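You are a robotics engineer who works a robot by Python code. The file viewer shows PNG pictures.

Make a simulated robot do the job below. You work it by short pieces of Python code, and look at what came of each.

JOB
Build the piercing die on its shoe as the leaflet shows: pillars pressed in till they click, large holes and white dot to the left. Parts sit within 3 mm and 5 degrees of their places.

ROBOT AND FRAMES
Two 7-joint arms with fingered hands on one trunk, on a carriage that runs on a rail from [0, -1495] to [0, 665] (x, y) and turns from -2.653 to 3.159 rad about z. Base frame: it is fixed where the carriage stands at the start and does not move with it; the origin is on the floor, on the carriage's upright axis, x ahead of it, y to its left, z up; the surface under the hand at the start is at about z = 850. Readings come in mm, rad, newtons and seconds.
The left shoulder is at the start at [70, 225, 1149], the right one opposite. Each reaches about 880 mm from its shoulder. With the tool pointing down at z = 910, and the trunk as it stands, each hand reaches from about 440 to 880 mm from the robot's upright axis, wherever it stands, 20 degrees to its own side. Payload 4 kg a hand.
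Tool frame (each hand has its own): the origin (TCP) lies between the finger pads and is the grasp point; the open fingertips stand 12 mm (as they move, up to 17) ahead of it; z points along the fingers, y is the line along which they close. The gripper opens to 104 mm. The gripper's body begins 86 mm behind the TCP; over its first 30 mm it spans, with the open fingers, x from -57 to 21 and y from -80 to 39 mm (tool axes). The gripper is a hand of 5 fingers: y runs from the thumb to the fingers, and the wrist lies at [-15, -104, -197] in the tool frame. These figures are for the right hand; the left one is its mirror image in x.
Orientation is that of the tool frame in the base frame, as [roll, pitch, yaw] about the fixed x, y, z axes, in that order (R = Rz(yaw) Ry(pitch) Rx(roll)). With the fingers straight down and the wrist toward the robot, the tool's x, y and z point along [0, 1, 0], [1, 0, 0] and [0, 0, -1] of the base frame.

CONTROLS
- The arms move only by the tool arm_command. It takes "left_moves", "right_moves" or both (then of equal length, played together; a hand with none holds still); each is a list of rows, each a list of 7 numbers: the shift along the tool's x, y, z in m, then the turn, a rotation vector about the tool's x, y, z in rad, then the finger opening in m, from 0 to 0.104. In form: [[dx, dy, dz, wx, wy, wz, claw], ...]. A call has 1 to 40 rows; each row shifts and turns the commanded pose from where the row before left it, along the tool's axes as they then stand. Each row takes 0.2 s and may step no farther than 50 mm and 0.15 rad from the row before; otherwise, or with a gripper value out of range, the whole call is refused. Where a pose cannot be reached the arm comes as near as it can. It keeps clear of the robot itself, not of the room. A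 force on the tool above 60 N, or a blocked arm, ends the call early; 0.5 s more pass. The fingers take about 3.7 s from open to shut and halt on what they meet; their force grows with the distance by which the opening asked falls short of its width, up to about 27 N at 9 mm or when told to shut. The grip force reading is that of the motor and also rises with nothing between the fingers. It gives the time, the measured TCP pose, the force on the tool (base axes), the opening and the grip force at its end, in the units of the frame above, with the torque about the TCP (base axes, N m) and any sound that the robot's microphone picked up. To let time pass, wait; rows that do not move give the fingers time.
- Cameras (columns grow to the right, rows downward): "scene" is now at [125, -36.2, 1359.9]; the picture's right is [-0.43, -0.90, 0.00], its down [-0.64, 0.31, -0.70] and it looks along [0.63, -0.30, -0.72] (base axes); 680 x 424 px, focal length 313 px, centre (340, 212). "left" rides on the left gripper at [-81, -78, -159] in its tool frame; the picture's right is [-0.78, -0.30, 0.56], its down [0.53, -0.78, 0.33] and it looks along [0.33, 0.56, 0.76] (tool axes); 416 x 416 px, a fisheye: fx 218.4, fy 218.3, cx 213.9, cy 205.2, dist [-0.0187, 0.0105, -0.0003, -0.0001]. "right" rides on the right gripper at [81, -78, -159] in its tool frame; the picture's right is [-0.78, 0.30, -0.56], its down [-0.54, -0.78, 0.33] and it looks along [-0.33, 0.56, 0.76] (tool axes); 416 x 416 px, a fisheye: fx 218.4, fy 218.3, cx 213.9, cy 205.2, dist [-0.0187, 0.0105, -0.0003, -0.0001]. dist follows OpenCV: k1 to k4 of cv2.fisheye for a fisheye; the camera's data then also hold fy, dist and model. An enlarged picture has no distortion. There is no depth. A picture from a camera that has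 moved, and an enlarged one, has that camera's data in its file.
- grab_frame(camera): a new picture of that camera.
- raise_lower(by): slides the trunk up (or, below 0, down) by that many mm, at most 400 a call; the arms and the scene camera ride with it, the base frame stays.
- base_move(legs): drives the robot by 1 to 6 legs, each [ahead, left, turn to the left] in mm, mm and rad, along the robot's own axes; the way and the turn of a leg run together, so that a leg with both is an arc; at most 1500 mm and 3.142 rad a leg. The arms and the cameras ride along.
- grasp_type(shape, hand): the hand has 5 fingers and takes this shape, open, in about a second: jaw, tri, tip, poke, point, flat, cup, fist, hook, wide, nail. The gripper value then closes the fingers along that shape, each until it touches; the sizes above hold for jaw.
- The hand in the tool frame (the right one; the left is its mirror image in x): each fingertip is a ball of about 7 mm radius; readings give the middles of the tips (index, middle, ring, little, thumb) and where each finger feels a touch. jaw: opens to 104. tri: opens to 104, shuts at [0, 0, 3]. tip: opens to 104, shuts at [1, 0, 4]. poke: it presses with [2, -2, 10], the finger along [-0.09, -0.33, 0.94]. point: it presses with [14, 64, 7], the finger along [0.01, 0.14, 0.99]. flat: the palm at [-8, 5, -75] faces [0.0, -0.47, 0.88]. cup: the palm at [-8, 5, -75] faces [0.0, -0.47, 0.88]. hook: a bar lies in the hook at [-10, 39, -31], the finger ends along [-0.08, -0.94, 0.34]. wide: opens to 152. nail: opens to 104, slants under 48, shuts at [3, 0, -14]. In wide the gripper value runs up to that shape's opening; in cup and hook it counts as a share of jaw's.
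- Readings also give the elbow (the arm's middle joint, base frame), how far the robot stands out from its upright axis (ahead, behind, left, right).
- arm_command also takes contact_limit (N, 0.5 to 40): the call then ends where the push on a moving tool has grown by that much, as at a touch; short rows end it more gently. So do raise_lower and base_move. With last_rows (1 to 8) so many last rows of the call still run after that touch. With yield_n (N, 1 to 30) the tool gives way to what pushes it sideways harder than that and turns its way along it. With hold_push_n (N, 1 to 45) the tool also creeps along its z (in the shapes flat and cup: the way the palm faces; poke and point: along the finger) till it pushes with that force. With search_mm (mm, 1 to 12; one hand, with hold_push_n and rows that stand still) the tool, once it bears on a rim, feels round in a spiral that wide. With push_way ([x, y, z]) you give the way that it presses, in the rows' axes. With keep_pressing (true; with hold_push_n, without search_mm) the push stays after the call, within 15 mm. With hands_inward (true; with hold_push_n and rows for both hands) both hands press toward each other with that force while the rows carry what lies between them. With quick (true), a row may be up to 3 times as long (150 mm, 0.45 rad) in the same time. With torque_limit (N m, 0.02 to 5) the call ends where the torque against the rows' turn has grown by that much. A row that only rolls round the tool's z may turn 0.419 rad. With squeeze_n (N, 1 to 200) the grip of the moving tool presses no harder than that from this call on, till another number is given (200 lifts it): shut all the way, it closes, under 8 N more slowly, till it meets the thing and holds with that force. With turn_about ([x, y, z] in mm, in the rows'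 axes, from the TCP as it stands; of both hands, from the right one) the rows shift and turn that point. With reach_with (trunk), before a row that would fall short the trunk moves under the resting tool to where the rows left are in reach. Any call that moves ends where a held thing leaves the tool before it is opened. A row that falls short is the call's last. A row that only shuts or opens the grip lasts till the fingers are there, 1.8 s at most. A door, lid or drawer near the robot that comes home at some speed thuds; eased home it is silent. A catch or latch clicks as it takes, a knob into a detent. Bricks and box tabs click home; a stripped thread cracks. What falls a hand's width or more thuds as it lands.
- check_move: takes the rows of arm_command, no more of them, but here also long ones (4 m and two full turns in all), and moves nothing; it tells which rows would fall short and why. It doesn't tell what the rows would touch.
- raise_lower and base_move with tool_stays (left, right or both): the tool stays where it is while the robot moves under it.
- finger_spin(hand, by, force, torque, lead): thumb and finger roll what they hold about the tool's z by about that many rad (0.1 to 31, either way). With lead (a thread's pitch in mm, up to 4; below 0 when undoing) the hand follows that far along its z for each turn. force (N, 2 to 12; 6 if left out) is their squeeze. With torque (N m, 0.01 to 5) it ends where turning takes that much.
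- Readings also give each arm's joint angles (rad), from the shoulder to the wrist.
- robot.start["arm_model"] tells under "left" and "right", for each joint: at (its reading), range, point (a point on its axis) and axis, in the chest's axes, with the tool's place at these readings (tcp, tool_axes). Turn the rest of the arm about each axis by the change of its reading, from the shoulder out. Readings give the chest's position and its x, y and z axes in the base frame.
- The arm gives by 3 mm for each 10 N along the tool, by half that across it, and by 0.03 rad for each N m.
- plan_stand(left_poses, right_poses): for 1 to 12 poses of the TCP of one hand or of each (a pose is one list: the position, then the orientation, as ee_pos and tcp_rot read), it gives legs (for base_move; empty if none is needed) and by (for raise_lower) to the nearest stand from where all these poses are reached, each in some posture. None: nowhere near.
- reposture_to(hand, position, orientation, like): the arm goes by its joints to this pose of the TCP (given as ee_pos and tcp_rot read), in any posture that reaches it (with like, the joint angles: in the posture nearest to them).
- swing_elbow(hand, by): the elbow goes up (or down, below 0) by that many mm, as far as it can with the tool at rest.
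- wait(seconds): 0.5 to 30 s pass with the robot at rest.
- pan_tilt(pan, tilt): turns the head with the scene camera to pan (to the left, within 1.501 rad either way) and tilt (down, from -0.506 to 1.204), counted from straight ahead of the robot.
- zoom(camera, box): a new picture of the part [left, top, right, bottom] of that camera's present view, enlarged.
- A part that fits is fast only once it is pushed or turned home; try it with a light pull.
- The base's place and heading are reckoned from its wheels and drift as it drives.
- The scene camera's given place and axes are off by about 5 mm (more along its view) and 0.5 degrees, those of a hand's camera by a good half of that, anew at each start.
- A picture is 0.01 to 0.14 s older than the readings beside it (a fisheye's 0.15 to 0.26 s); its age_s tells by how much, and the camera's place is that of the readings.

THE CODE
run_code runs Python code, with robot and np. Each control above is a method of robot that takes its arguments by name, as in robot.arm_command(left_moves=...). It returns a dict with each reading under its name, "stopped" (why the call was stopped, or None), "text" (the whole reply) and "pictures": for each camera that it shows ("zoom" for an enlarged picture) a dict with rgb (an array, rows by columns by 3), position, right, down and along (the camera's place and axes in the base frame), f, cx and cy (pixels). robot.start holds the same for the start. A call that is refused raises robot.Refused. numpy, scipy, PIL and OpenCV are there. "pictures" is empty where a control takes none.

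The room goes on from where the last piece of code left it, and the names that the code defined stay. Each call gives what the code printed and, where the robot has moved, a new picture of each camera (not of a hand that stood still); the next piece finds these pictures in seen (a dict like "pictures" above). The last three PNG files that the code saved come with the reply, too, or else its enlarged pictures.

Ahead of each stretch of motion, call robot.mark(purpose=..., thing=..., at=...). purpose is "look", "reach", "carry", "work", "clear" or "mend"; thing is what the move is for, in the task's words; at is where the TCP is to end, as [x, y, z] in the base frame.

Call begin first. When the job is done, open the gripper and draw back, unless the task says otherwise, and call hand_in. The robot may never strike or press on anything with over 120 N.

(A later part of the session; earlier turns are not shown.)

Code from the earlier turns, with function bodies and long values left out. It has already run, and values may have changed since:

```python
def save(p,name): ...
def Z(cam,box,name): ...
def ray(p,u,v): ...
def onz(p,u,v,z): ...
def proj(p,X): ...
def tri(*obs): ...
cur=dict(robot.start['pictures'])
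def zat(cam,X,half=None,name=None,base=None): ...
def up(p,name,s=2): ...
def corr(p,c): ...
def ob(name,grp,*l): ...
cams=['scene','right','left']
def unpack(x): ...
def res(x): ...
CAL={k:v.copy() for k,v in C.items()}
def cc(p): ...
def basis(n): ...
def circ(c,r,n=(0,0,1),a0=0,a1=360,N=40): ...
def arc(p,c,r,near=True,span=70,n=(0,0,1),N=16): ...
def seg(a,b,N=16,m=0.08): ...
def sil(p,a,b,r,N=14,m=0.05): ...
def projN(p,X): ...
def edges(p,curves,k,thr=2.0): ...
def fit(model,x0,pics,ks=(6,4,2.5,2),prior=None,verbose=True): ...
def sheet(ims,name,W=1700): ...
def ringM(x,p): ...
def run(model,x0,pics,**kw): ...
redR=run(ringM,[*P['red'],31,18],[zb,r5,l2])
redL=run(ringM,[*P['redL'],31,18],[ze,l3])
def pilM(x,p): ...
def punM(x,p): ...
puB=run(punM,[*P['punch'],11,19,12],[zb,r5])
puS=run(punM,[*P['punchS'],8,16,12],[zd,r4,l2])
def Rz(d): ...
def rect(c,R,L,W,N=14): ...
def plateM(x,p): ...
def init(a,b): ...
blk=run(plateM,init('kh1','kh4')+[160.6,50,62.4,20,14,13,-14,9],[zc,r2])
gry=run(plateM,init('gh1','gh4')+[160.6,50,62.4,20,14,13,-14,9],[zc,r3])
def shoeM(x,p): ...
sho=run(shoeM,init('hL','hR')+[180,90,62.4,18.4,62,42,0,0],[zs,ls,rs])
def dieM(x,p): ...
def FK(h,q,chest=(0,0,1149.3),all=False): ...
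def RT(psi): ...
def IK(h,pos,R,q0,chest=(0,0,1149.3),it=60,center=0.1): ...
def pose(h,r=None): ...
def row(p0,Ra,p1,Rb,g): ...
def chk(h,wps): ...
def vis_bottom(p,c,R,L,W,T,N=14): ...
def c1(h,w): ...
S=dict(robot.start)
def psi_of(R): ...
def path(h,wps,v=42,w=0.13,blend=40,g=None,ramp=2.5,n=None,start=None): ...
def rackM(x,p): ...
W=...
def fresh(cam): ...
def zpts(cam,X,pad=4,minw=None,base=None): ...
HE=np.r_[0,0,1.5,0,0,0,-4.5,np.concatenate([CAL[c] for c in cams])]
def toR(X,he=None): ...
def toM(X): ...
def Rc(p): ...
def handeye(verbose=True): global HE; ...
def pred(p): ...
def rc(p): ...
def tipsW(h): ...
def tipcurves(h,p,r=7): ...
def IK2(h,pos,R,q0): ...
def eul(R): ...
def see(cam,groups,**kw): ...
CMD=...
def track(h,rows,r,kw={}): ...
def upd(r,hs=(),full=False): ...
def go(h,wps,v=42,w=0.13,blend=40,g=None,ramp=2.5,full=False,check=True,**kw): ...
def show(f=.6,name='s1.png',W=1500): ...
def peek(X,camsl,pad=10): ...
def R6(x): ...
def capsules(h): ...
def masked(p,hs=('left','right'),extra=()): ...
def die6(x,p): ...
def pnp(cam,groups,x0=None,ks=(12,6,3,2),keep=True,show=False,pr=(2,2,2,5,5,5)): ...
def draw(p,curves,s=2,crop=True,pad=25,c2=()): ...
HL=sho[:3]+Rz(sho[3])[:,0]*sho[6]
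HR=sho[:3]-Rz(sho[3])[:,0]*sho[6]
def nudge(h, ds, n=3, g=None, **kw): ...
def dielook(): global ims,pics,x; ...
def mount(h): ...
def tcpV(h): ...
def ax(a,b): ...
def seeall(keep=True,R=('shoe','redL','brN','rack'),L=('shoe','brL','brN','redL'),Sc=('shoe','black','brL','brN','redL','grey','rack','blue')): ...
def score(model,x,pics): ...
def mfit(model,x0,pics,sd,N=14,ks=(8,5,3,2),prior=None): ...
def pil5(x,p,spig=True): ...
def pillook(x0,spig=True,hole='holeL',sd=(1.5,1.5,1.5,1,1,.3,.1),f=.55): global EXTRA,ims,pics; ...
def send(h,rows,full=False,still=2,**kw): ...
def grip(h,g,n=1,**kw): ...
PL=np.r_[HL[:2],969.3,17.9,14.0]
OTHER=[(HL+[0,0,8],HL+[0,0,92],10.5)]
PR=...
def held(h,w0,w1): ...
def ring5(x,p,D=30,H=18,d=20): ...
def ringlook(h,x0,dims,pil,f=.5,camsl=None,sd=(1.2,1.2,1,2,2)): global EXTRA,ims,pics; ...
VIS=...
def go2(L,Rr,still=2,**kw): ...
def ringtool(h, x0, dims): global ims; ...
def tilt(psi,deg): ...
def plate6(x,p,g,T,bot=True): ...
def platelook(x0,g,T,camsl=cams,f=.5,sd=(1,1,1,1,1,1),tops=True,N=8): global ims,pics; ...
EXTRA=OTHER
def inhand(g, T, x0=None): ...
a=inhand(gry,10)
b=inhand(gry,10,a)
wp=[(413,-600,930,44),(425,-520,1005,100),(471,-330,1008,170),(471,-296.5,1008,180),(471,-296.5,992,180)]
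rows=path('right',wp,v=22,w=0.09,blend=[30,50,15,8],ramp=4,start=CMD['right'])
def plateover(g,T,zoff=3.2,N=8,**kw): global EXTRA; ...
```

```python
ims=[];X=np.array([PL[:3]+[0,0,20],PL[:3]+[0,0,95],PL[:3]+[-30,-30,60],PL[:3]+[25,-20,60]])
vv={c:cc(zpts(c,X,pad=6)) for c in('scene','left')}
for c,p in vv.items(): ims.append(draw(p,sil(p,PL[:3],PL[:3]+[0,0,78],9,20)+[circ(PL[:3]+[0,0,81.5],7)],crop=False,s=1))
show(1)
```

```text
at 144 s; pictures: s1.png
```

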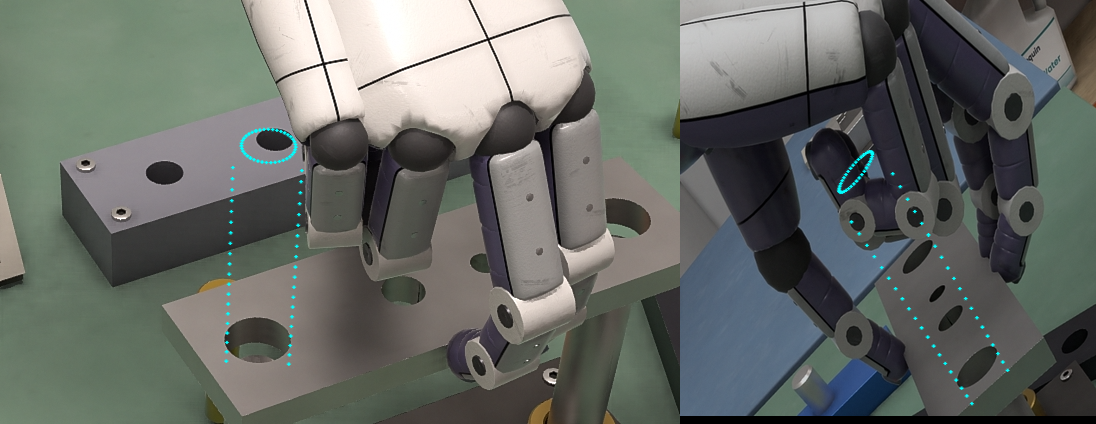

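```python
z0=S['right_ee_pos'][2]
nudge('right',[(-0.35,-0.4,-2.5,-0.3,-0.25),(-0.35,-0.4,-14,-0.3,-0.25),(-0.35,-0.4,-76,-0.3,-0.25),(-0.35,-0.4,-88,-0.3,-0.25)],n=[2,6,14,5],contact_limit=4.5)
if S['stopped']: upd(robot.wait(seconds=0.5),['right'])
xg=plateover(gry,10,tops=False,N=5)
```

```text
t 148.5 stopped stopped in row 20 (right hand): the force on the tool changed by as much as was asked; the commanded pose now lies on the row's line, as far along as the tool got ["stopped in row 20 (right hand): the force on the tool changed by as much as was asked; the commanded pose now lies on the row's line, as far along as the tool got"] chest [0.4, 0.5, 1150.1]
right [ 467.7 -292.9  927.3] cmd [ 467.7 -292.9  927.3] psi -179.58 zax [ -7. -51.] F [-0.2, 1.3, 0.1] T [-0.02, 0.01, 0.02] w 26.7 gf 8.7
  tips [[8.5, 16.8, 3.3], [-9.1, 17.2, 1.5], [0.8, -13.3, 1.5]] []
t 149.0 stopped None [] chest [0.2, 0.5, 1150.1]
right [ 467.6 -292.9  927.2] cmd [ 467.7 -292.9  927.3] psi -179.58 zax [ -7. -51.] F [0.2, -0.6, -0.1] T [-0.01, 0.01, 0.02] w 14.9 gf 0.1
  tips [[8.1, 13.5, 3.9], [-8.4, 12.7, 4.4], [0.4, -14.3, 1.5]] [('right_mean force', [0.03, 0.27, 0.05])]
pnp scene [ 2.51  2.04 11.92 -2.32 -5.79 -0.68] d [-0.26  0.09  0.11  0.07  0.33 -0.05] rms 0.28
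pnp right [ 2.3  -3.2  -2.24 -6.02 -4.79 -0.03] d [ 0.92  0.47  0.69 -2.45 -0.83  0.86] rms 0.31
pnp left [ 0.55  1.72  4.16  3.93 -0.02  5.4 ] d [ 0.54 -0.75  1.24  2.09  0.02  2.74] rms 0.32
95 [ 467.39 -296.6   921.15   89.92   -1.51    8.61]
93 [ 467.35 -296.54  921.63   89.91   -1.23    8.76]
left hole - pillar [ -4.11   0.78 -59.69] right [ -3.95   0.75 -56.38]
in tool [-0.17  1.04  5.36]
at 149 s; pictures: scene, right, s1.png
```

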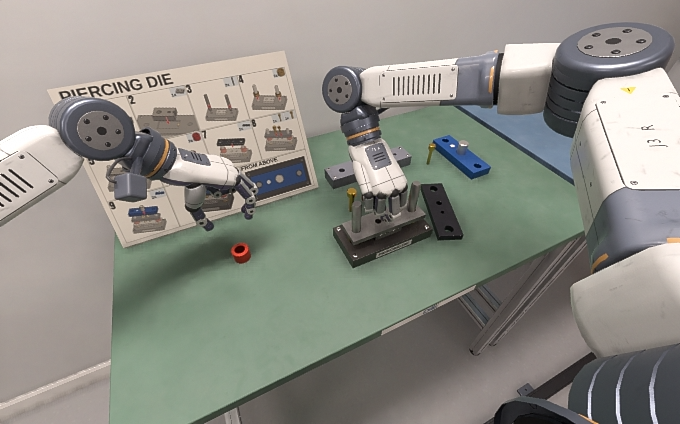

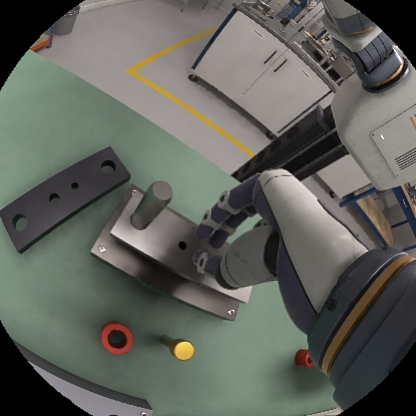

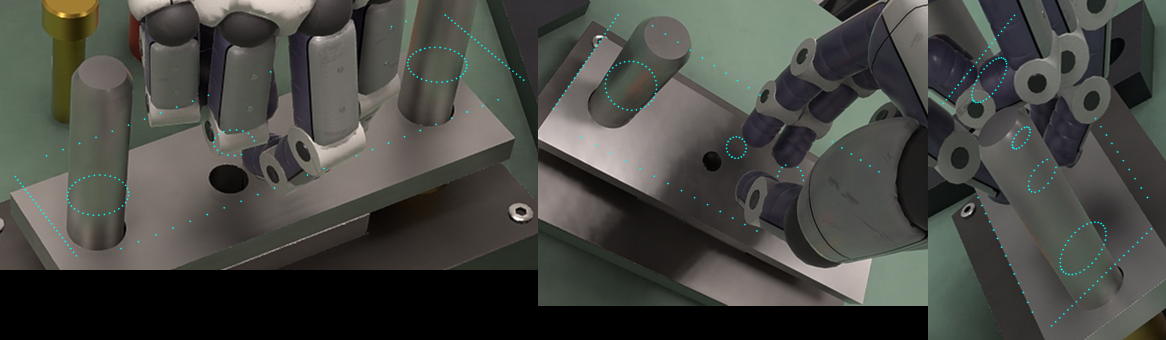

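```python
xg=platelook([470,-297.6,900.8,90,0,0],gry,10,tops=False,N=4,f=.35)
B=toR(redL[:3]); B2=toR(redR[:3]); print(B,B2,toR(puB[:3]))
```

```text
295 [ 469.43 -297.76  901.22   90.04    0.16   -0.29]
295 [ 469.43 -297.76  901.23   90.04    0.17   -0.3 ]
[541.66 -24.51 874.17] [ 580.97 -326.09  873.99] [ 564.11 -272.96  908.35]
at 149 s; pictures: s1.png
```

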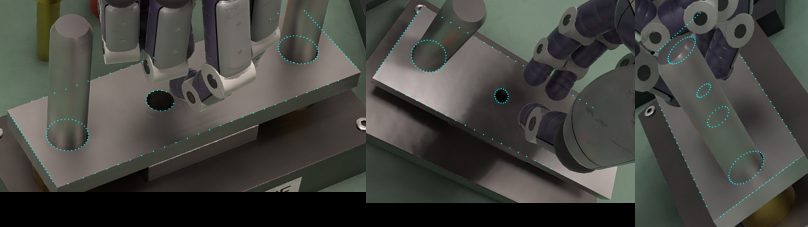

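```python
gry2=np.r_[xg[:4],gry[4:]]; W['grey2']=lambda p:rect(gry2[:3],Rz(gry2[3]),gry2[4],gry2[5],24)+plateM(gry2,p)[6:]; W.pop('die')
W['shoe']=lambda p:[c for i,c in enumerate(rect(sho[:3],Rz(sho[3]),sho[4],sho[5],24))]+vis_bottom(p,sho[:3],Rz(sho[3]),sho[4],sho[5],24.8)
for c in VIS: VIS[c].append('grey2')
robot.mark(purpose='reach',thing='red bush',at=[B2[0],B2[1],867])
go('right',[(467.7,-294,1005,180,-0.03,0),(560,-320,1005,50),(B2[0],B2[1],960,28),(B2[0],B2[1],867,28)],v=30,w=0.14,blend=[12,20,20],g=48,ramp=3)
EXTRA=OTHER
d=ringtool('right',redR,(32,24,20)); print(d)
```

```text
t 155.5 stopped None [] chest [0.2, 0.6, 1150.5]
right [ 582.5 -329.5  868.1] cmd [ 581.  -326.1  867. ] psi 28.09 zax [  3. -10.] F [-0.5, 0.0, 0.5] T [0.02, 0.01, -0.01] w 47.3 gf 0.0
  tips [[9.9, 30.4, 3.8], [-7.8, 31.5, 4.4], [0.1, -32.0, 2.7]] [('right_mean force', [-0.17, -0.41, 0.62])]
42 [ 581.9  -327.48  850.3 ]
42 [ 581.97 -327.51  850.21]
[ -0.6    2.02 -17.8 ]
at 156 s; pictures: scene, right, s1.png
```

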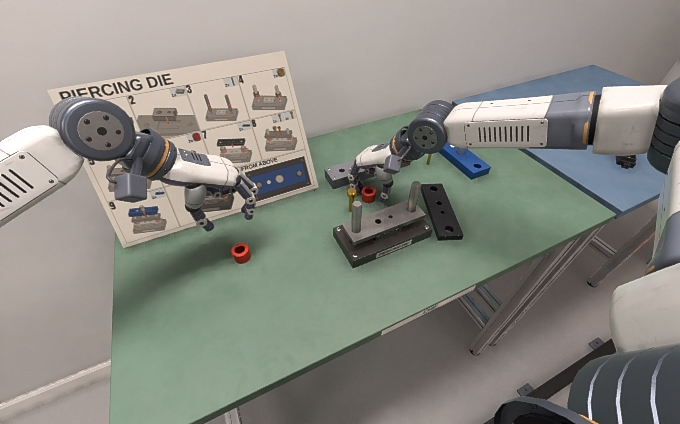

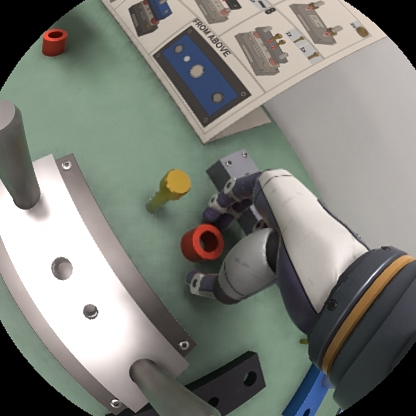

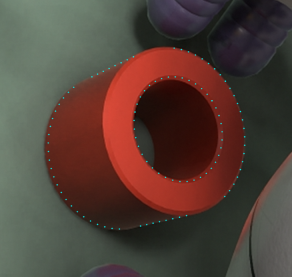

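```python
nudge('right',[(-1.0,2.3,-0.5)],n=2,still=0,g=43,squeeze_n=6)
grip('right',0,2)
if held('right',20,34):
    W.pop('redR'); T=toR(PR[:3]); zg=S['right_ee_pos'][2]-850
    robot.mark(purpose='carry',thing='red bush',at=[T[0],T[1],903+zg])
    c=CMD['right'][0]
    go('right',[(c[0],c[1],1022,28),(T[0],T[1],1022,20),(T[0],T[1],977+zg,20)],v=30,blend=[28,15],ramp=3,squeeze_n=8)
    p=toM(pose('right')[0]); xr_=ringlook('right',[p[0],p[1],p[2]-zg,0,0],(32,24.3,20.3),'pilR',f=.4); print(PR[:3]-xr_[:3])
```

```text
t 156.4 stopped None [] chest [0.2, 0.4, 1150.5]
right [ 580.9 -326.1  867.7] cmd [ 580.  -323.8  866.5] psi 28.20 zax [  3. -10.] F [0.5, 0.2, -0.5] T [-0.03, 0.02, 0.0] w 42.7 gf 0.1
  tips [[8.7, 28.2, 4.0], [-8.0, 27.9, 4.1], [0.0, -29.4, 2.5]] []
t 158.2 stopped None [] chest [0.2, 0.5, 1150.5]
right [ 581.  -326.2  867.9] cmd [ 580.  -323.8  866.5] psi 28.20 zax [  3. -10.] F [0.3, 0.5, -0.6] T [-0.02, -0.04, 0.02] w 26.0 gf 6.3
  tips [[8.1, 19.0, 4.0], [-9.4, 18.1, 4.5], [-0.1, -22.6, 3.3]] [('right_mean force', [-0.05, -0.1, -0.08]), ('right_touch', [[5.6, 14.8, 3.4], [-6.0, 13.9, 3.3], None, None, [-0.1, -16.2, 3.0]])]
t 161.3 stopped None [] chest [0.1, 0.4, 1150.0]
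right [ 469.6 -359.6  995.3] cmd [ 470.4 -358.2  994.9] psi 20.12 zax [-5. -6.] F [-0.2, 0.4, 0.4] T [-0.03, 0.0, -0.01] w 23.8 gf 7.8
  tips [[8.8, 18.1, 4.1], [-9.4, 18.1, 4.5], [-0.5, -21.0, 2.8]] [('right_mean force', [-0.05, 0.07, -0.25]), ('right_touch', [[6.8, 13.8, 3.9], [-5.8, 14.1, 3.3], None, None, [0.1, -15.4, 3.6]])]
pnp scene [ 2.38  1.97 11.84 -2.41 -5.57 -0.69] d [-0.38  0.02  0.02 -0.02  0.56 -0.06] rms 0.25
pnp right [ 3.37 -1.23 -2.76 -3.73 -3.74 -0.83] d [ 0.22 -0.11  0.4  -0.29  0.14 -0.01] rms 0.29
pnp left [0.74 2.13 4.38 4.13 0.03 4.94] d [ 0.73 -0.34  1.47  2.29  0.08  2.28] rms 0.30
172 [ 468.38 -362.41  977.03    0.46    0.24]
172 [ 468.4  -362.4   977.03    0.43    0.21]
[ 1.5   2.53 -7.73]
at 161 s; pictures: scene, right, s1.png
```

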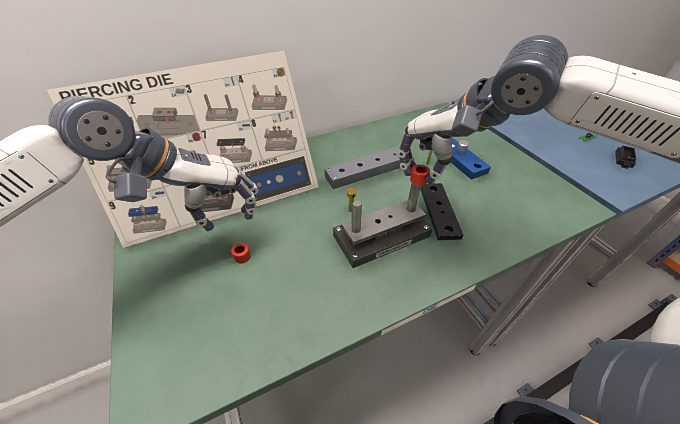

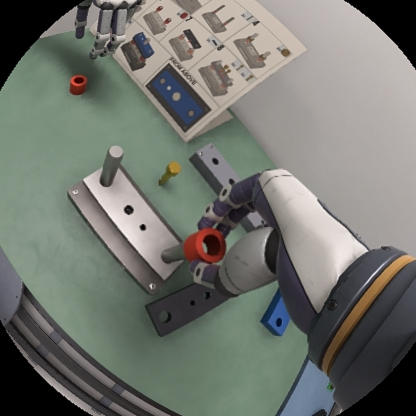

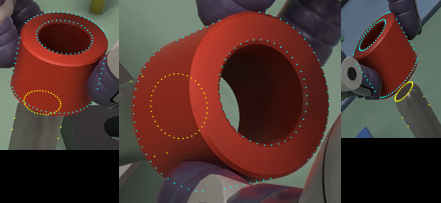

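```python
z0=S['right_ee_pos'][2]
nudge('right',[(1.4,2.3,-5),(1.4,2.2,-17),(1.4,2.2,-68),(1.4,2.2,-78)],n=[3,4,11,4],contact_limit=4)
rb=xr_[2]+S['right_ee_pos'][2]-z0; print('ring bottom',rb)
ims=[np.zeros((8,8,3),'uint8')];show(1)
if rb<904:
    OTHER.append((HR+[0,0,34],HR+[0,0,46],18)); EXTRA=OTHER
    robot.mark(purpose='clear',thing='red bush',at=[471,-358,1000])
    grip('right',44,1)
    handeye(False); B=toR(redL[:3]); K=toR(blk[:3]); c=CMD['right'][0]
    robot.mark(purpose='reach',thing='red bush',at=[B[0],B[1],867])
    go2(dict(wps=[(B[0],B[1],910,-75),(B[0],B[1],866,-70)],g=50,ramp=3),dict(wps=[(c[0],c[1],1012,20),(K[0],K[1]-5,1008,60),(K[0],K[1],945,67.3)],v=32,blend=[22,25],g=lambda x:44 if x[1]>-380 else 58,ramp=3))
    d=ringtool('left',redL,(32,24,20)); print(d)
```

```text
t 166.6 stopped stopped in row 24 (right hand): the force on the tool changed by as much as was asked; the commanded pose now lies on the row's line, as far along as the tool got ["stopped in row 24 (right hand): the force on the tool changed by as much as was asked; the commanded pose now lies on the row's line, as far along as the tool got"] chest [-0.2, 1.3, 1149.4]
right [ 471.9 -357.9  920.3] cmd [ 471.9 -357.9  920.3] psi 20.12 zax [-3. -8.] F [-0.7, 0.7, 0.5] T [0.01, 0.01, -0.01] w 22.4 gf 7.8
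  tips [[8.3, 16.7, 3.7], [-9.4, 18.1, 4.5], [-0.6, -21.8, 3.4]] [('right_mean force', [-2.3, 0.29, 2.81]), ('right_touch', [[6.5, 14.0, 4.0], [-5.7, 13.8, 4.2], None, None, [-0.6, -16.0, 2.7]])]
ring bottom 902.0340838866316
t 168.1 stopped None [] chest [0.2, 1.2, 1149.4]
right [ 472.4 -358.1  920. ] cmd [ 471.9 -357.9  920.3] psi 20.06 zax [-5. -8.] F [0.1, 0.1, 0.1] T [-0.02, 0.01, -0.02] w 42.2 gf 0.0
  tips [[9.5, 28.4, 4.4], [-8.9, 29.1, 3.2], [0.2, -30.5, 2.5]] [('right_mean force', [-0.19, 0.21, 0.27])]
t 171.2 stopped None [] chest [-0.6, 0.4, 1150.6]
left [544.5 -23.2 864.8] cmd [541.6 -24.6 866. ] psi -69.83 zax [-3.  2.] F [0.2, -0.1, -0.3] T [0.0, -0.05, 0.0] w 48.6 gf 0.0
  tips [[-9.2, 32.0, 4.1], [8.7, 32.1, 4.6], [-0.4, -33.4, 2.2]] [('left_mean force', [0.29, 0.3, -0.2])]
right [ 477.9 -445.   944.3] cmd [ 475.3 -447.4  945. ] psi 67.45 zax [ 3. -2.] F [-1.0, 0.8, -0.3] T [0.03, 0.0, 0.01] w 56.6 gf 0.0
  tips [[9.4, 35.5, 4.1], [-8.9, 36.2, 4.2], [0.2, -37.0, 3.2]] [('right_mean force', [-0.12, -0.02, 0.18])]
45 [543.03 -25.14 849.74]
44 [542.93 -25.08 849.9 ]
[ -1.47  -1.94 -15.06]
at 171 s; pictures: scene, right, left, s1.png
```

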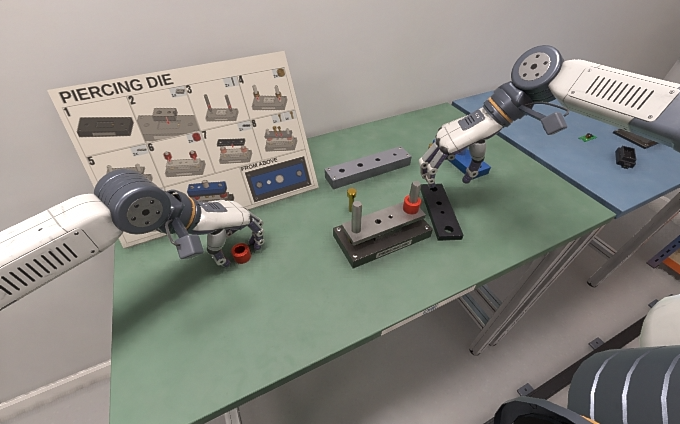

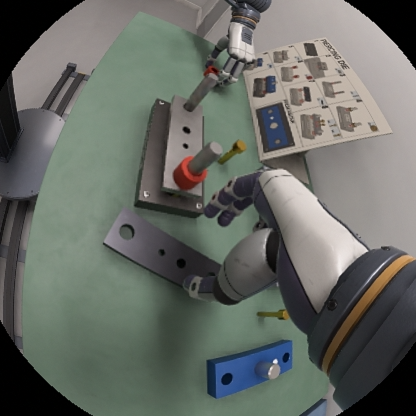

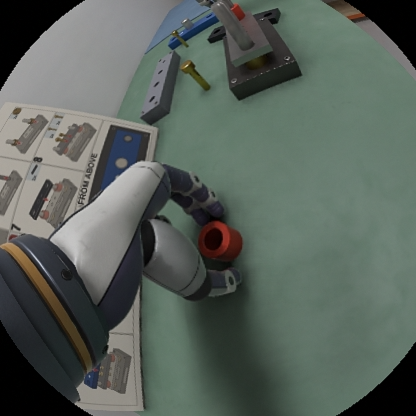

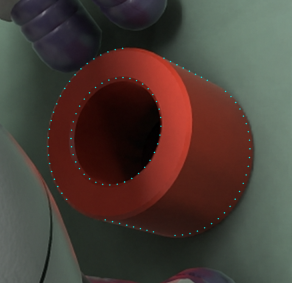

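```python
nudge('left',[(-1.6,-1.6,1)],n=2,still=0,g=43,squeeze_n=6)
grip('left',0,2)
if held('left',20,34):
    W.pop('redL'); T=toR(PL[:3]); zg=S['left_ee_pos'][2]-850
    robot.mark(purpose='carry',thing='red bush',at=[T[0],T[1],903+zg])
    c=CMD['left'][0]
    go('left',[(c[0],c[1],940,-70),(510,-120,1022,-65),(T[0],T[1],1022,-60),(T[0],T[1],977+zg,-60)],v=30,blend=[30,45,15],ramp=3,squeeze_n=8)
    p=toM(pose('left')[0]); xr_=ringlook('left',[p[0],p[1],p[2]-zg,0,0],(32,24.3,20.3),'pilL',f=.4); print(PL[:3]-xr_[:3])
```

```text
t 171.9 stopped None [] chest [-0.7, 0.3, 1150.6]
left [542.  -25.1 865.5] cmd [540.  -26.2 867. ] psi -69.83 zax [-1.  2.] F [-0.6, 0.0, 0.0] T [-0.02, -0.01, 0.0] w 42.2 gf 0.1
  tips [[-9.1, 29.4, 3.9], [8.7, 28.7, 3.6], [0.1, -27.8, 3.7]] []
t 173.7 stopped None [] chest [-0.7, 0.3, 1150.6]
left [542.  -24.9 865.3] cmd [540.  -26.2 867. ] psi -69.83 zax [-3.  2.] F [-0.2, -0.3, 0.4] T [-0.03, 0.01, -0.02] w 23.9 gf 4.7
  tips [[-9.3, 18.0, 4.5], [9.3, 19.2, 3.2], [0.6, -21.6, 3.4]] [('left_mean force', [-0.07, -0.11, 0.25]), ('left_touch', [[-6.0, 14.1, 4.4], [6.3, 14.1, 3.2], None, None, [-0.6, -15.5, 3.6]])]
t 177.2 stopped None [] chest [0.5, -1.1, 1148.8]
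left [ 474.5 -234.6  991.2] cmd [ 470.4 -234.4  992.3] psi -59.69 zax [-1.  7.] F [0.9, 0.4, -0.3] T [0.04, -0.02, -0.04] w 21.6 gf 7.8
  tips [[-10.5, 18.3, 5.6], [9.4, 18.3, 4.8], [-1.2, -20.7, 2.1]] [('left_mean force', [0.43, 0.15, -0.09]), ('left_touch', [[-7.0, 14.7, 4.9], [6.2, 12.7, 3.8], None, None, [-0.8, -16.4, 2.9]])]
pnp scene [ 2.11  1.59 12.18 -3.   -5.24 -0.94] d [-0.66 -0.36  0.36 -0.62  0.89 -0.31] rms 0.28
pnp right [ 2.24 -0.89 -2.66 -3.54 -4.87 -2.24] d [ 0.33  0.31  1.26  0.57 -1.02 -0.85] rms 0.27
pnp left [1.47 1.91 2.11 3.24 1.8  1.61] d [ 0.64  0.48 -0.52  1.51  2.14 -1.23] rms 0.25
146 [ 473.86 -235.99  975.19   -1.7    -1.7 ]
145 [ 473.84 -236.02  975.19   -1.66   -1.64]
[-3.89  0.62 -5.89]
at 177 s; pictures: scene, left, s1.png
```

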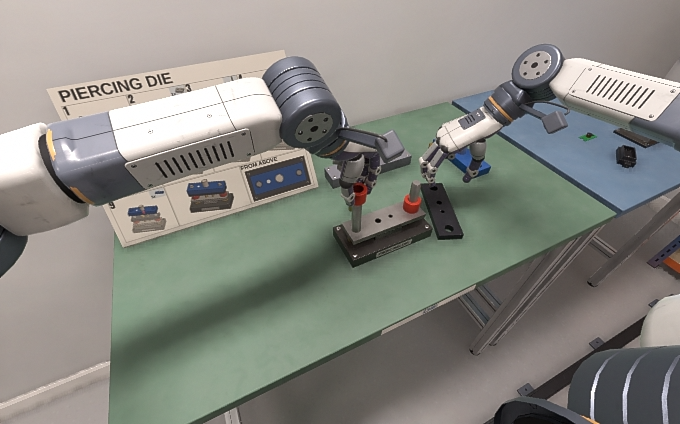

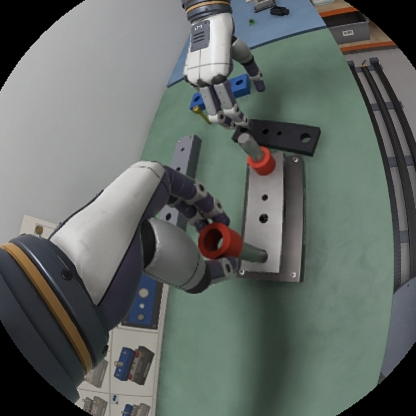

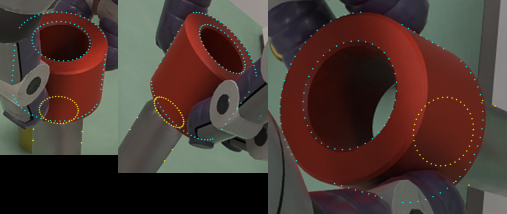

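```python
z0=S['left_ee_pos'][2]
nudge('left',[(-3.5,0.5,-3),(-3.4,0.5,-15),(-3.3,0.5,-66),(-3.3,0.5,-76.5)],n=[4,4,11,4],contact_limit=4)
rb=xr_[2]+S['left_ee_pos'][2]-z0; print('ring bottom',rb)
ims=[np.zeros((8,8,3),'uint8')];show(1)
if rb<904:
    OTHER.append((HL+[0,0,34],HL+[0,0,46],18)); EXTRA=OTHER
    robot.mark(purpose='clear',thing='red bush',at=[460,-20,1020])
    grip('left',44,1); c=CMD['left'][0]
    go('left',[(c[0],c[1],1020,-60),(460,-20,1020,-80)],v=32,blend=25,ramp=3)
    for c in cams: see(c,[g for g in VIS[c] if g in W],keep=c=='left')
    handeye(False)
    p,R=tcpV('right'); print('plate - tcp',blk[:3]-p,'psi',psi_of(R),'reading',pose('right')[0],'toR',toR(p),toR(blk[:3]),CMD['right'][0])
```

```text
t 182.7 stopped stopped in row 25 (left hand): the force on the tool changed by as much as was asked; the commanded pose now lies on the row's line, as far along as the tool got ["stopped in row 25 (left hand): the force on the tool changed by as much as was asked; the commanded pose now lies on the row's line, as far along as the tool got"] chest [-1.2, -0.2, 1150.7]
left [ 472.  -234.5  917.2] cmd [ 472.  -234.5  917.2] psi -59.69 zax [-1.  7.] F [-1.3, -1.1, 0.8] T [0.0, -0.01, 0.02] w 22.2 gf 8.4
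  tips [[-9.3, 18.5, 3.9], [9.4, 18.3, 4.8], [1.5, -20.8, 1.5]] [('left_mean force', [-0.76, -1.86, 4.56]), ('left_touch', [[-7.0, 14.3, 3.5], [5.8, 13.0, 3.1], None, None, [1.3, -15.7, 3.2]])]
ring bottom 901.1913849810519
t 184.2 stopped None [] chest [-1.0, -0.2, 1150.7]
left [ 472.7 -232.7  917.8] cmd [ 472.  -234.5  917.2] psi -59.80 zax [-2.  7.] F [-0.6, -0.3, -0.4] T [0.04, 0.02, 0.04] w 43.0 gf 0.0
  tips [[-8.8, 28.7, 4.9], [8.3, 28.8, 4.7], [0.5, -30.4, 3.0]] [('left_mean force', [-0.42, -0.18, 0.67])]
t 187.3 stopped None [] chest [0.1, -0.5, 1147.6]
left [ 460.4  -19.1 1017.3] cmd [ 460.  -20. 1020.] psi -79.97 zax [  0. -12.] F [0.1, -0.4, -1.4] T [0.0, 0.04, 0.0] w 43.0 gf 0.1
  tips [[-8.8, 28.7, 4.9], [8.3, 28.8, 4.7], [0.5, -30.4, 3.0]] [('left_mean force', [0.24, 0.3, 0.03])]
pnp scene [ 2.36  1.67 12.09 -2.8  -5.56 -0.75] d [-0.4  -0.29  0.27 -0.42  0.57 -0.12] rms 0.22
pnp right [ 2.71 -0.53 -2.92 -4.64 -5.03 -2.72] d [ 0.81  0.67  1.01 -0.52 -1.18 -1.33] rms 0.30
pnp left [ 2.09  2.02  3.38  1.45 -1.48  2.99] d [ 1.69 -0.24  0.9  -0.06 -1.2   0.  ] rms 0.20
plate - tcp [ -1.34  -0.34 -80.95] psi 67.22015029836938 reading [ 477.2 -445.4  943.7] toR [ 476.74 -447.11  944.04] [ 475.35 -447.44  863.45] [ 475.31 -447.41  945.  ]
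at 187 s; pictures: scene, left, s1.png
```

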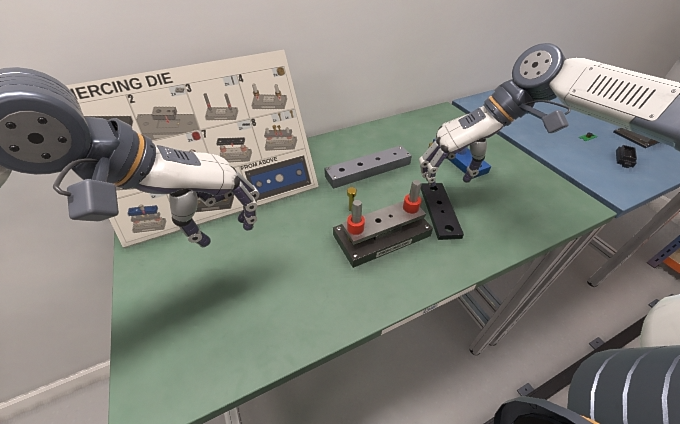

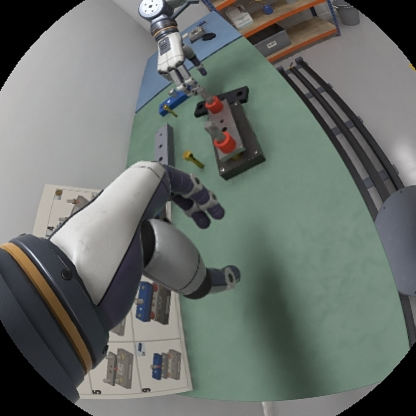

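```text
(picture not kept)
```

```python
K=toR(blk[:3]); ps=blk[3]+90+np.degrees(HE[5]/1000)
robot.mark(purpose='reach',thing='black plate',at=[K[0],K[1],861.5])
go('right',[(K[0]-1.2,K[1]-0.8,905,ps,*tilt(ps,0.3))],v=16,ramp=1.5,still=0)
nudge('right',[(0,0,-35)],n=7,contact_limit=4)
see('right',['black','shoe','grey2','blue'],keep=False)
p,R=tcpV('right'); d=blk[:3]-p; print('plate in tool',R.T@d,'psi',psi_of(R)-90-blk[3])
if not S['stopped'] and np.hypot(*d[:2])<4:
    nudge('right',[(d[0],d[1],-5),(d[0],d[1],-12)],n=[3,5],contact_limit=3.5,still=0)
    send('right',[[0,0,0,0,0,0,0.055]]*3,still=0,hold_push_n=4)
    see('right',['black','shoe','grey2','blue'],keep=False)
    p,R=tcpV('right'); d=blk[:3]-p; print('plate in tool',R.T@d,'psi',psi_of(R)-90-blk[3])
ims=[];peek(toM(tipsW('right')[[0,1,4]]),['right','scene'],pad=12);show(.3)
```

```text
t 188.6 stopped None [] chest [0.2, -0.6, 1147.6]
right [ 475.3 -445.8  904.1] cmd [ 474.1 -448.2  905. ] psi 67.39 zax [0. 1.] F [-0.6, -0.1, -0.6] T [-0.03, 0.02, 0.01] w 56.6 gf 0.1
  tips [[9.4, 35.5, 4.1], [-8.9, 36.2, 4.2], [0.2, -37.0, 3.2]] []
t 190.6 stopped None [] chest [0.8, 0.1, 1151.6]
right [ 476.2 -444.9  869.3] cmd [ 474.1 -448.2  870. ] psi 67.39 zax [ 1. -2.] F [0.0, -1.1, -0.2] T [0.01, -0.01, -0.01] w 56.6 gf 0.0
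  tips [[9.4, 35.5, 4.1], [-8.9, 36.2, 4.2], [0.2, -37.0, 3.2]] [('right_mean force', [-0.09, 0.07, 0.03])]
pnp right [ 2.07 -0.59 -3.36 -6.32 -5.2  -0.85] d [ 0.31  0.53  0.27 -2.16 -1.35  0.56] rms 0.30
plate in tool [0.94 0.09 5.49] psi -0.06791371418914949
t 192.7 stopped stopped in row 8 (right hand): the force on the tool changed by as much as was asked; the commanded pose now lies on the row's line, as far along as the tool got ["stopped in row 8 (right hand): the force on the tool changed by as much as was asked; the commanded pose now lies on the row's line, as far along as the tool got"] chest [0.6, 0.2, 1151.5]
right [ 475.1 -445.3  862.1] cmd [ 475.1 -445.3  862.1] psi 67.33 zax [6. 0.] F [-0.1, -0.4, 0.3] T [-0.02, -0.02, -0.03] w 57.5 gf 0.0
  tips [[9.4, 35.5, 4.1], [-8.9, 36.2, 4.2], [0.2, -37.0, 3.2]] [('right_touch', [None, [-13.5, 36.5, 12.1], None, None, None])]
t 193.8 stopped None [] chest [0.4, 0.2, 1151.6]
right [ 474.9 -446.3  861.6] cmd [ 474.9 -446.3  861.6] psi 67.33 zax [6. 0.] F [-0.4, -0.6, 4.7] T [-0.08, 0.04, 0.02] w 55.7 gf 0.1
  tips [[9.5, 33.8, 3.6], [-9.3, 33.6, 4.2], [-0.3, -38.2, 2.6]] [('right_mean force', [-0.25, -0.39, 2.61]), ('right_touch', [None, [-11.3, 32.1, 12.0], None, None, [4.2, -42.5, 11.6]])]
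pnp right [ 3.35 -1.77 -3.47 -5.4  -4.18 -2.81] d [ 1.62 -0.65  0.14 -1.24 -0.32 -1.39] rms 0.29
plate in tool [-0.91  0.14 -2.07] psi -0.056684697374254966
at 194 s; pictures: scene, right, s1.png
```

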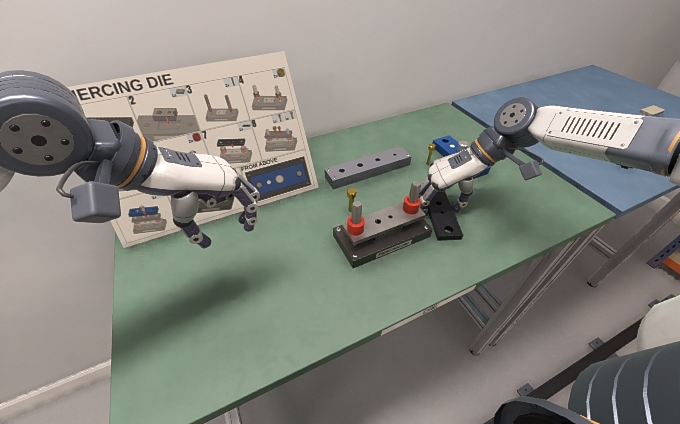

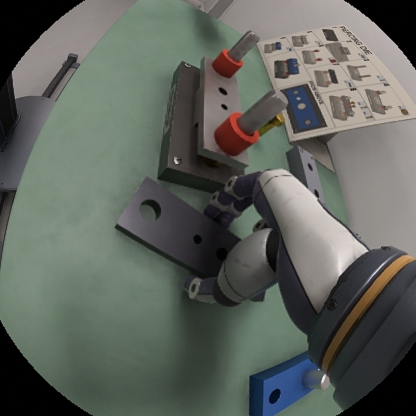

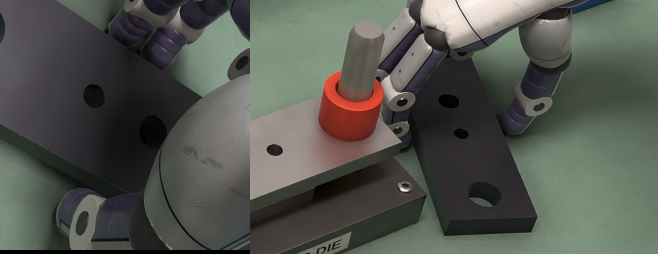

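```python
send('right',[[0,0,0,0,0,0,0.0]]*3,still=0,hold_push_n=4,squeeze_n=7)
if held('right',40,52):
    robot.mark(purpose='carry',thing='black plate',at=[470.5,-296.5,939])
    nudge('right',[(0,0,3),(0,0,15)],n=[3,4],squeeze_n=11.5,still=2)
    W.pop('black')
    a=inhand(blk,14,np.array([-1.5,0,0,180,0,0.])); print('in hand',a)
    if held('right',40,52) and abs(a[4])<3 and abs(a[5])<4 and a[2]>-3.5:
        go('right',[(474,-452,930,72),(472,-440,1010,120),(471,-330,1010,172),(471,-296.5,1010,180),(471,-296.5,996,180)],v=22,w=0.09,blend=[30,25,15,7],ramp=4,still=3)
        xk=plateover(blk,14,zoff=-1.2,f=.4)
```

```text
t 195.6 stopped None [] chest [0.6, 0.6, 1151.6]
right [ 475.1 -445.9  861.8] cmd [ 475.1 -445.9  861.8] psi 67.33 zax [ 4. -4.] F [0.8, 1.2, 3.9] T [0.05, -0.01, -0.02] w 45.2 gf 6.7
  tips [[9.0, 28.9, 4.0], [-8.9, 28.9, 3.6], [0.1, -31.8, 3.1]] [('right_mean force', [0.19, 0.43, 3.79]), ('right_touch', [[10.1, 26.6, 6.7], [-10.0, 25.4, 5.6], None, None, [-0.2, -27.1, 4.8]])]
t 198.3 stopped None [] chest [-0.1, -0.8, 1150.5]
right [ 474.7 -444.4  875.2] cmd [ 475.1 -445.9  876.8] psi 67.22 zax [ 0. -4.] F [-1.0, 0.0, -8.5] T [0.01, 0.02, -0.01] w 43.4 gf 11.4
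  tips [[9.0, 28.9, 4.0], [-8.9, 28.9, 3.6], [0.2, -31.0, 2.0]] [('right_mean force', [0.17, 0.12, -7.99]), ('right_touch', [[9.3, 24.0, 4.4], [-9.0, 24.4, 4.0], None, None, [0.5, -26.0, 3.3]])]
in hand [ -2.34   2.33  -1.68 179.57  -0.01  -1.01]
t 204.6 stopped None [] chest [0.8, -0.7, 1149.2]
right [ 469.6 -295.6  994.2] cmd [ 471.  -296.5  996. ] psi -179.95 zax [-7. -1.] F [-0.1, -0.4, -6.9] T [-0.04, -0.04, 0.02] w 43.1 gf 11.7
  tips [[9.0, 28.9, 4.0], [-8.9, 28.9, 3.6], [0.2, -31.0, 2.0]] [('right_mean force', [0.18, 0.01, -7.91]), ('right_touch', [[9.0, 24.0, 4.0], [-8.4, 23.8, 3.6], None, None, [-0.6, -26.2, 3.0]])]
pnp scene [ 2.19  1.81 11.86 -2.65 -5.44 -0.78] d [-0.57 -0.14  0.04 -0.27  0.69 -0.15] rms 0.22
pnp right [ 1.68 -4.54 -1.22 -8.05 -8.24 -1.62] d [-0.41 -0.43  1.74 -3.4  -3.16 -0.39] rms 0.28
pnp left [ 1.94  0.9   3.72  0.93 -2.88  4.32] d [ 1.24 -1.38  1.31 -0.68 -2.78  1.3 ] rms 0.23
374 [ 471.43 -296.84  992.63   89.82   -0.9    -0.38]
374 [ 471.43 -296.84  992.63   89.82   -0.9    -0.38]
left hole - pillar [1.76 0.6  8.36] right [ 1.44  0.53 10.31]
in tool [-1.25 -0.53 -1.39]
at 205 s; pictures: scene, right, s1.png
```

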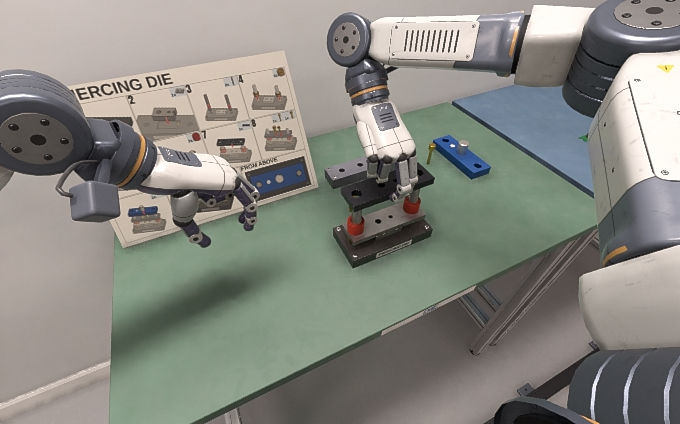

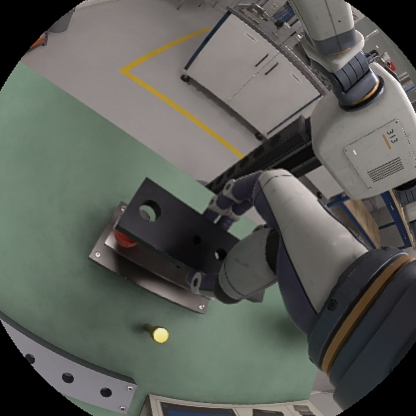

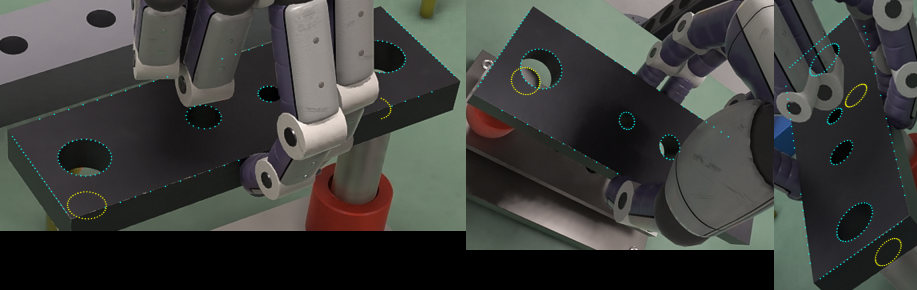

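```python
def pcorr(x): return np.array([469.93-x[0],-297.62-x[1],0,89.96-x[3],0.15-x[4],-0.3-x[5]])
c=pcorr(xk); c[2]=-6; nudge('right',[c],n=4)
xk=plateover(blk,14,zoff=-1.3,f=.4,N=5); c=pcorr(xk); print(c)
if np.hypot(*c[:2])<1.6 and abs(c[3])<.9 and abs(c[4])<1.2:
    dz=939.3-xk[2]; e=np.array([0,0,1,0,0,0])
    nudge('right',[c-2*e,c-14*e,c+(dz+5)*e,c+(dz-7)*e],n=[2,6,7,6],contact_limit=7)
    if S['stopped']: upd(robot.wait(seconds=0.5),['right'])
    xk=plateover(blk,14,zoff=-1.3,f=.35,N=5,tops=False)
```

```text
t 205.9 stopped None [] chest [0.8, -0.7, 1149.2]
right [ 468.7 -297.   987. ] cmd [ 469.5 -297.3  990. ] psi 179.99 zax [-2. 16.] F [0.3, -0.8, -8.0] T [0.01, -0.05, 0.03] w 43.1 gf 11.2
  tips [[9.0, 28.9, 4.0], [-8.9, 28.9, 3.6], [0.2, -31.0, 2.0]] [('right_mean force', [-0.44, 0.27, -8.08]), ('right_touch', [[9.1, 25.1, 4.0], [-9.5, 24.2, 3.6], None, None, [-0.9, -26.5, 3.4]])]
pnp scene [ 2.59  1.78 11.96 -2.61 -5.67 -0.62] d [-0.17 -0.17  0.14 -0.23  0.45  0.01] rms 0.25
pnp right [ 1.42 -3.68 -2.36 -7.69 -7.84 -2.82] d [-0.66  0.45  0.59 -3.04 -2.73 -1.57] rms 0.27
pnp left [ 1.93  0.71  3.81  0.73 -2.88  4.32] d [ 1.23 -1.58  1.4  -0.87 -2.78  1.3 ] rms 0.23
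359 [ 469.75 -298.32  986.22   89.86    0.05   -0.65]
359 [ 469.75 -298.32  986.22   89.86    0.05   -0.65]
left hole - pillar [ 0.09 -0.65  2.98] right [-0.12 -0.73  2.87]
in tool [-1.26 -0.43 -1.36]
[0.18 0.7  0.   0.1  0.1  0.35]
t 210.6 stopped stopped in row 21 (right hand): the force on the tool changed by as much as was asked; the commanded pose now lies on the row's line, as far along as the tool got ["stopped in row 21 (right hand): the force on the tool changed by as much as was asked; the commanded pose now lies on the row's line, as far along as the tool got"] chest [-1.0, -1.1, 1150.8]
right [ 469.6 -295.3  939.1] cmd [ 469.6 -295.3  939.1] psi 180.00 zax [-8. 19.] F [-1.7, -2.1, -5.8] T [0.01, -0.04, 0.04] w 44.2 gf 11.4
  tips [[7.0, 27.5, 4.1], [-9.1, 28.1, 3.1], [0.2, -31.0, 2.0]] [('right_touch', [[7.1, 23.8, 4.0], [-9.3, 23.2, 2.4], None, None, [-0.1, -25.8, 3.2]])]
t 211.1 stopped None [] chest [-0.9, -1.0, 1150.8]
right [ 469.7 -295.2  939.1] cmd [ 469.6 -295.3  939.1] psi 180.00 zax [-10.  19.] F [-2.3, -1.9, -4.5] T [0.0, -0.05, 0.02] w 44.2 gf 11.9
  tips [[7.8, 29.1, 3.4], [-9.1, 28.1, 3.1], [0.2, -31.0, 2.0]] [('right_mean force', [-1.99, -1.68, -4.9]), ('right_touch', [[8.4, 23.8, 3.7], [-8.4, 24.8, 4.0], None, None, [-0.2, -25.8, 3.3]])]
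pnp scene [ 2.43  1.86 11.88 -2.61 -5.6  -0.82] d [-0.34 -0.08  0.07 -0.23  0.53 -0.19] rms 0.24
pnp right [ 0.8  -4.84 -2.99 -7.4  -7.2  -3.16] d [-1.15 -0.82 -0.17 -2.74 -2.1  -1.89] rms 0.31
pnp left [ 1.63  2.18  3.82 -0.04 -0.77  3.94] d [ 0.92 -0.1   1.41 -1.65 -0.67  0.92] rms 0.24
270 [ 470.48 -297.6   940.02   90.      0.07   -0.1 ]
270 [ 470.48 -297.6   940.03   90.01    0.07   -0.12]
left hole - pillar [  0.53   0.08 -43.2 ] right [  0.63  -0.   -43.35]
in tool [-0.94 -0.59 -1.53]
at 211 s; pictures: scene, right, s1.png
```

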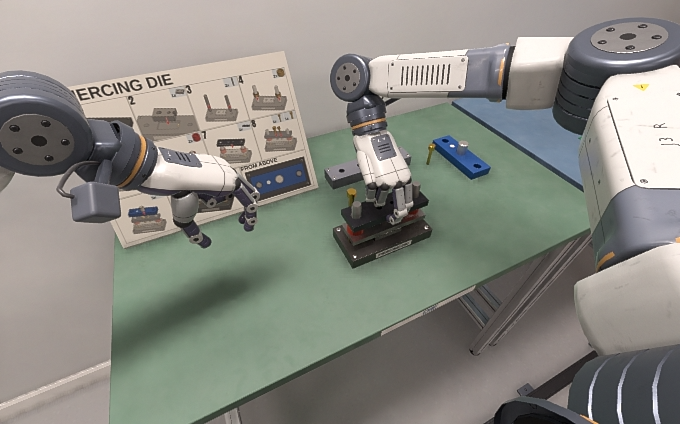

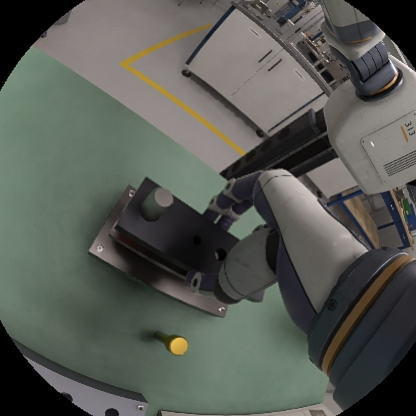

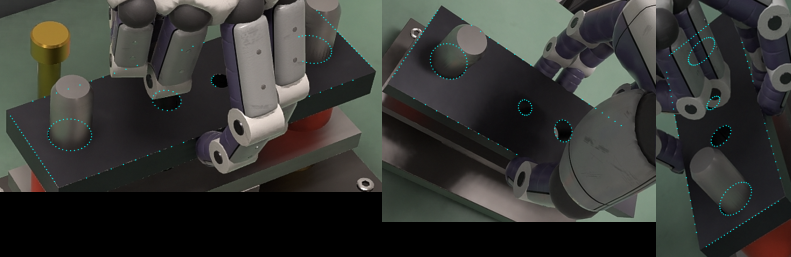

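```python
robot.mark(purpose='clear',thing='black plate',at=[470,-296,1005])
grip('right',56,1)
handeye(False); U=toR(puS[:3]); print(U); c=CMD['right'][0]
robot.mark(purpose='reach',thing='thin punch',at=[U[0],U[1],906.5])
go('right',[(c[0],c[1],1010,180),(590,-470,1005,40),(U[0],U[1],965,15),(U[0],U[1],926,15)],v=30,w=0.14,blend=[15,30,18],g=lambda x:56 if x[2]<975 and x[1]>-330 else 40,ramp=3)
blk2=np.r_[xk[:4],blk[4:]]; W['black2']=lambda p:rect(blk2[:3],Rz(blk2[3]),blk2[4],blk2[5],24)+plateM(blk2,p)[6:]; W.pop('grey2')
def pilT(x,p): return sil(p,[x[0],x[1],944],[x[0],x[1],x[2]-6],x[3]/2,8)+[circ(x[:3],x[4]/2)]
W['pilL']=lambda p:pilT(PL,p); W['pilR']=lambda p:pilT(PR,p)
OTHER=[((470,-230,896),(470,-365,896),24)]; EXTRA=OTHER
for c in cams: see(c,[g for g in ['shoe','rack','blue','pilL','pilR'] if g in W],keep=c=='right')
xk=platelook([470,-297.6,940,90,0,0],blk,14,tops=False,N=3,f=.3); blk2[:4]=xk[:4]
for c in VIS: VIS[c].append('black2')
ims=[]; y=run(lambda y,p:punM(np.r_[y,puS[3:]],p),puS[:3],[masked(zpts(c,np.vstack(punM(puS,cc(cur[c]))))) for c in('right','scene')],ks=(8,5,3,2)); puS[:3]=y; show(.3)
p,R=tcpV('right'); print('punch - tcp',puS[:3]-p)
```

```text
t 213.2 stopped None [] chest [0.4, 0.2, 1151.5]
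right [ 470.1 -295.4  937.9] cmd [ 469.6 -295.3  939.1] psi 180.00 zax [-10.  19.] F [0.2, -0.5, -0.2] T [0.0, 0.02, -0.01] w 55.7 gf 0.2
  tips [[8.9, 35.4, 3.8], [-9.4, 34.8, 3.1], [0.5, -35.9, 3.3]] [('right_mean force', [-0.27, -0.53, -0.79])]
[ 628.73 -529.35  908.71]
t 219.0 stopped None [] chest [0.3, 0.3, 1151.9]
right [ 629.  -529.9  925.8] cmd [ 628.7 -529.4  926. ] psi 15.31 zax [-2.  4.] F [0.0, -0.4, -0.3] T [-0.02, -0.02, 0.04] w 41.5 gf 0.1
  tips [[8.4, 27.6, 4.0], [-8.4, 27.3, 4.7], [-0.7, -29.3, 1.9]] [('right_mean force', [0.15, 0.24, -0.18])]
pnp scene [ 2.36  2.28 12.33 -2.   -5.44 -0.69] d [-0.4   0.34  0.52  0.38  0.68 -0.06] rms 0.24
skip ['pilL']
skip ['pilR']
pnp right [ 3.75  0.52 -2.8  -1.11 -1.54 -0.87] d [-0.38  1.27 -0.29  2.52  2.41  0.11] rms 0.22
pnp left [ 2.06  4.3   4.98  3.99 -0.23  4.62] d [ 1.38  1.99  2.54  2.4  -0.07  1.56] rms 0.26
Traceback (most recent call last):
  File "code73", line 12, in <module>
    xk=platelook([470,-297.6,940,90,0,0],blk,14,tops=False,N=3,f=.3); blk2[:4]=xk[:4]
  File "code57", line 14, in platelook
    pics=[cc(masked(zpts(c,np.vstack(m(x0,None)),pad=6))) for c in camsl]
                    ~~~~^^^^^^^^^^^^^^^^^^^^^^^^^^^^^^^
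  File "code17", line 16, in zpts
    p=robot.zoom(camera=cam,box=[float(a[0]),float(a[1]),float(c[0]),float(c[1])])['pictures']['zoom']; p['cam']=cam; return p
      ~~~~~~~~~~^^^^^^^^^^^^^^^^^^^^^^^^^^^^^^^^^^^^^^^^^^^^^^^^^^^^^^^^^^^^^^^^^^
Refused: -34.46061949379961 is not a number from 0 to 416
at 219 s; pictures: scene, right, 1111_zoom.png, 1112_zoom.png, 1113_zoom.png
```

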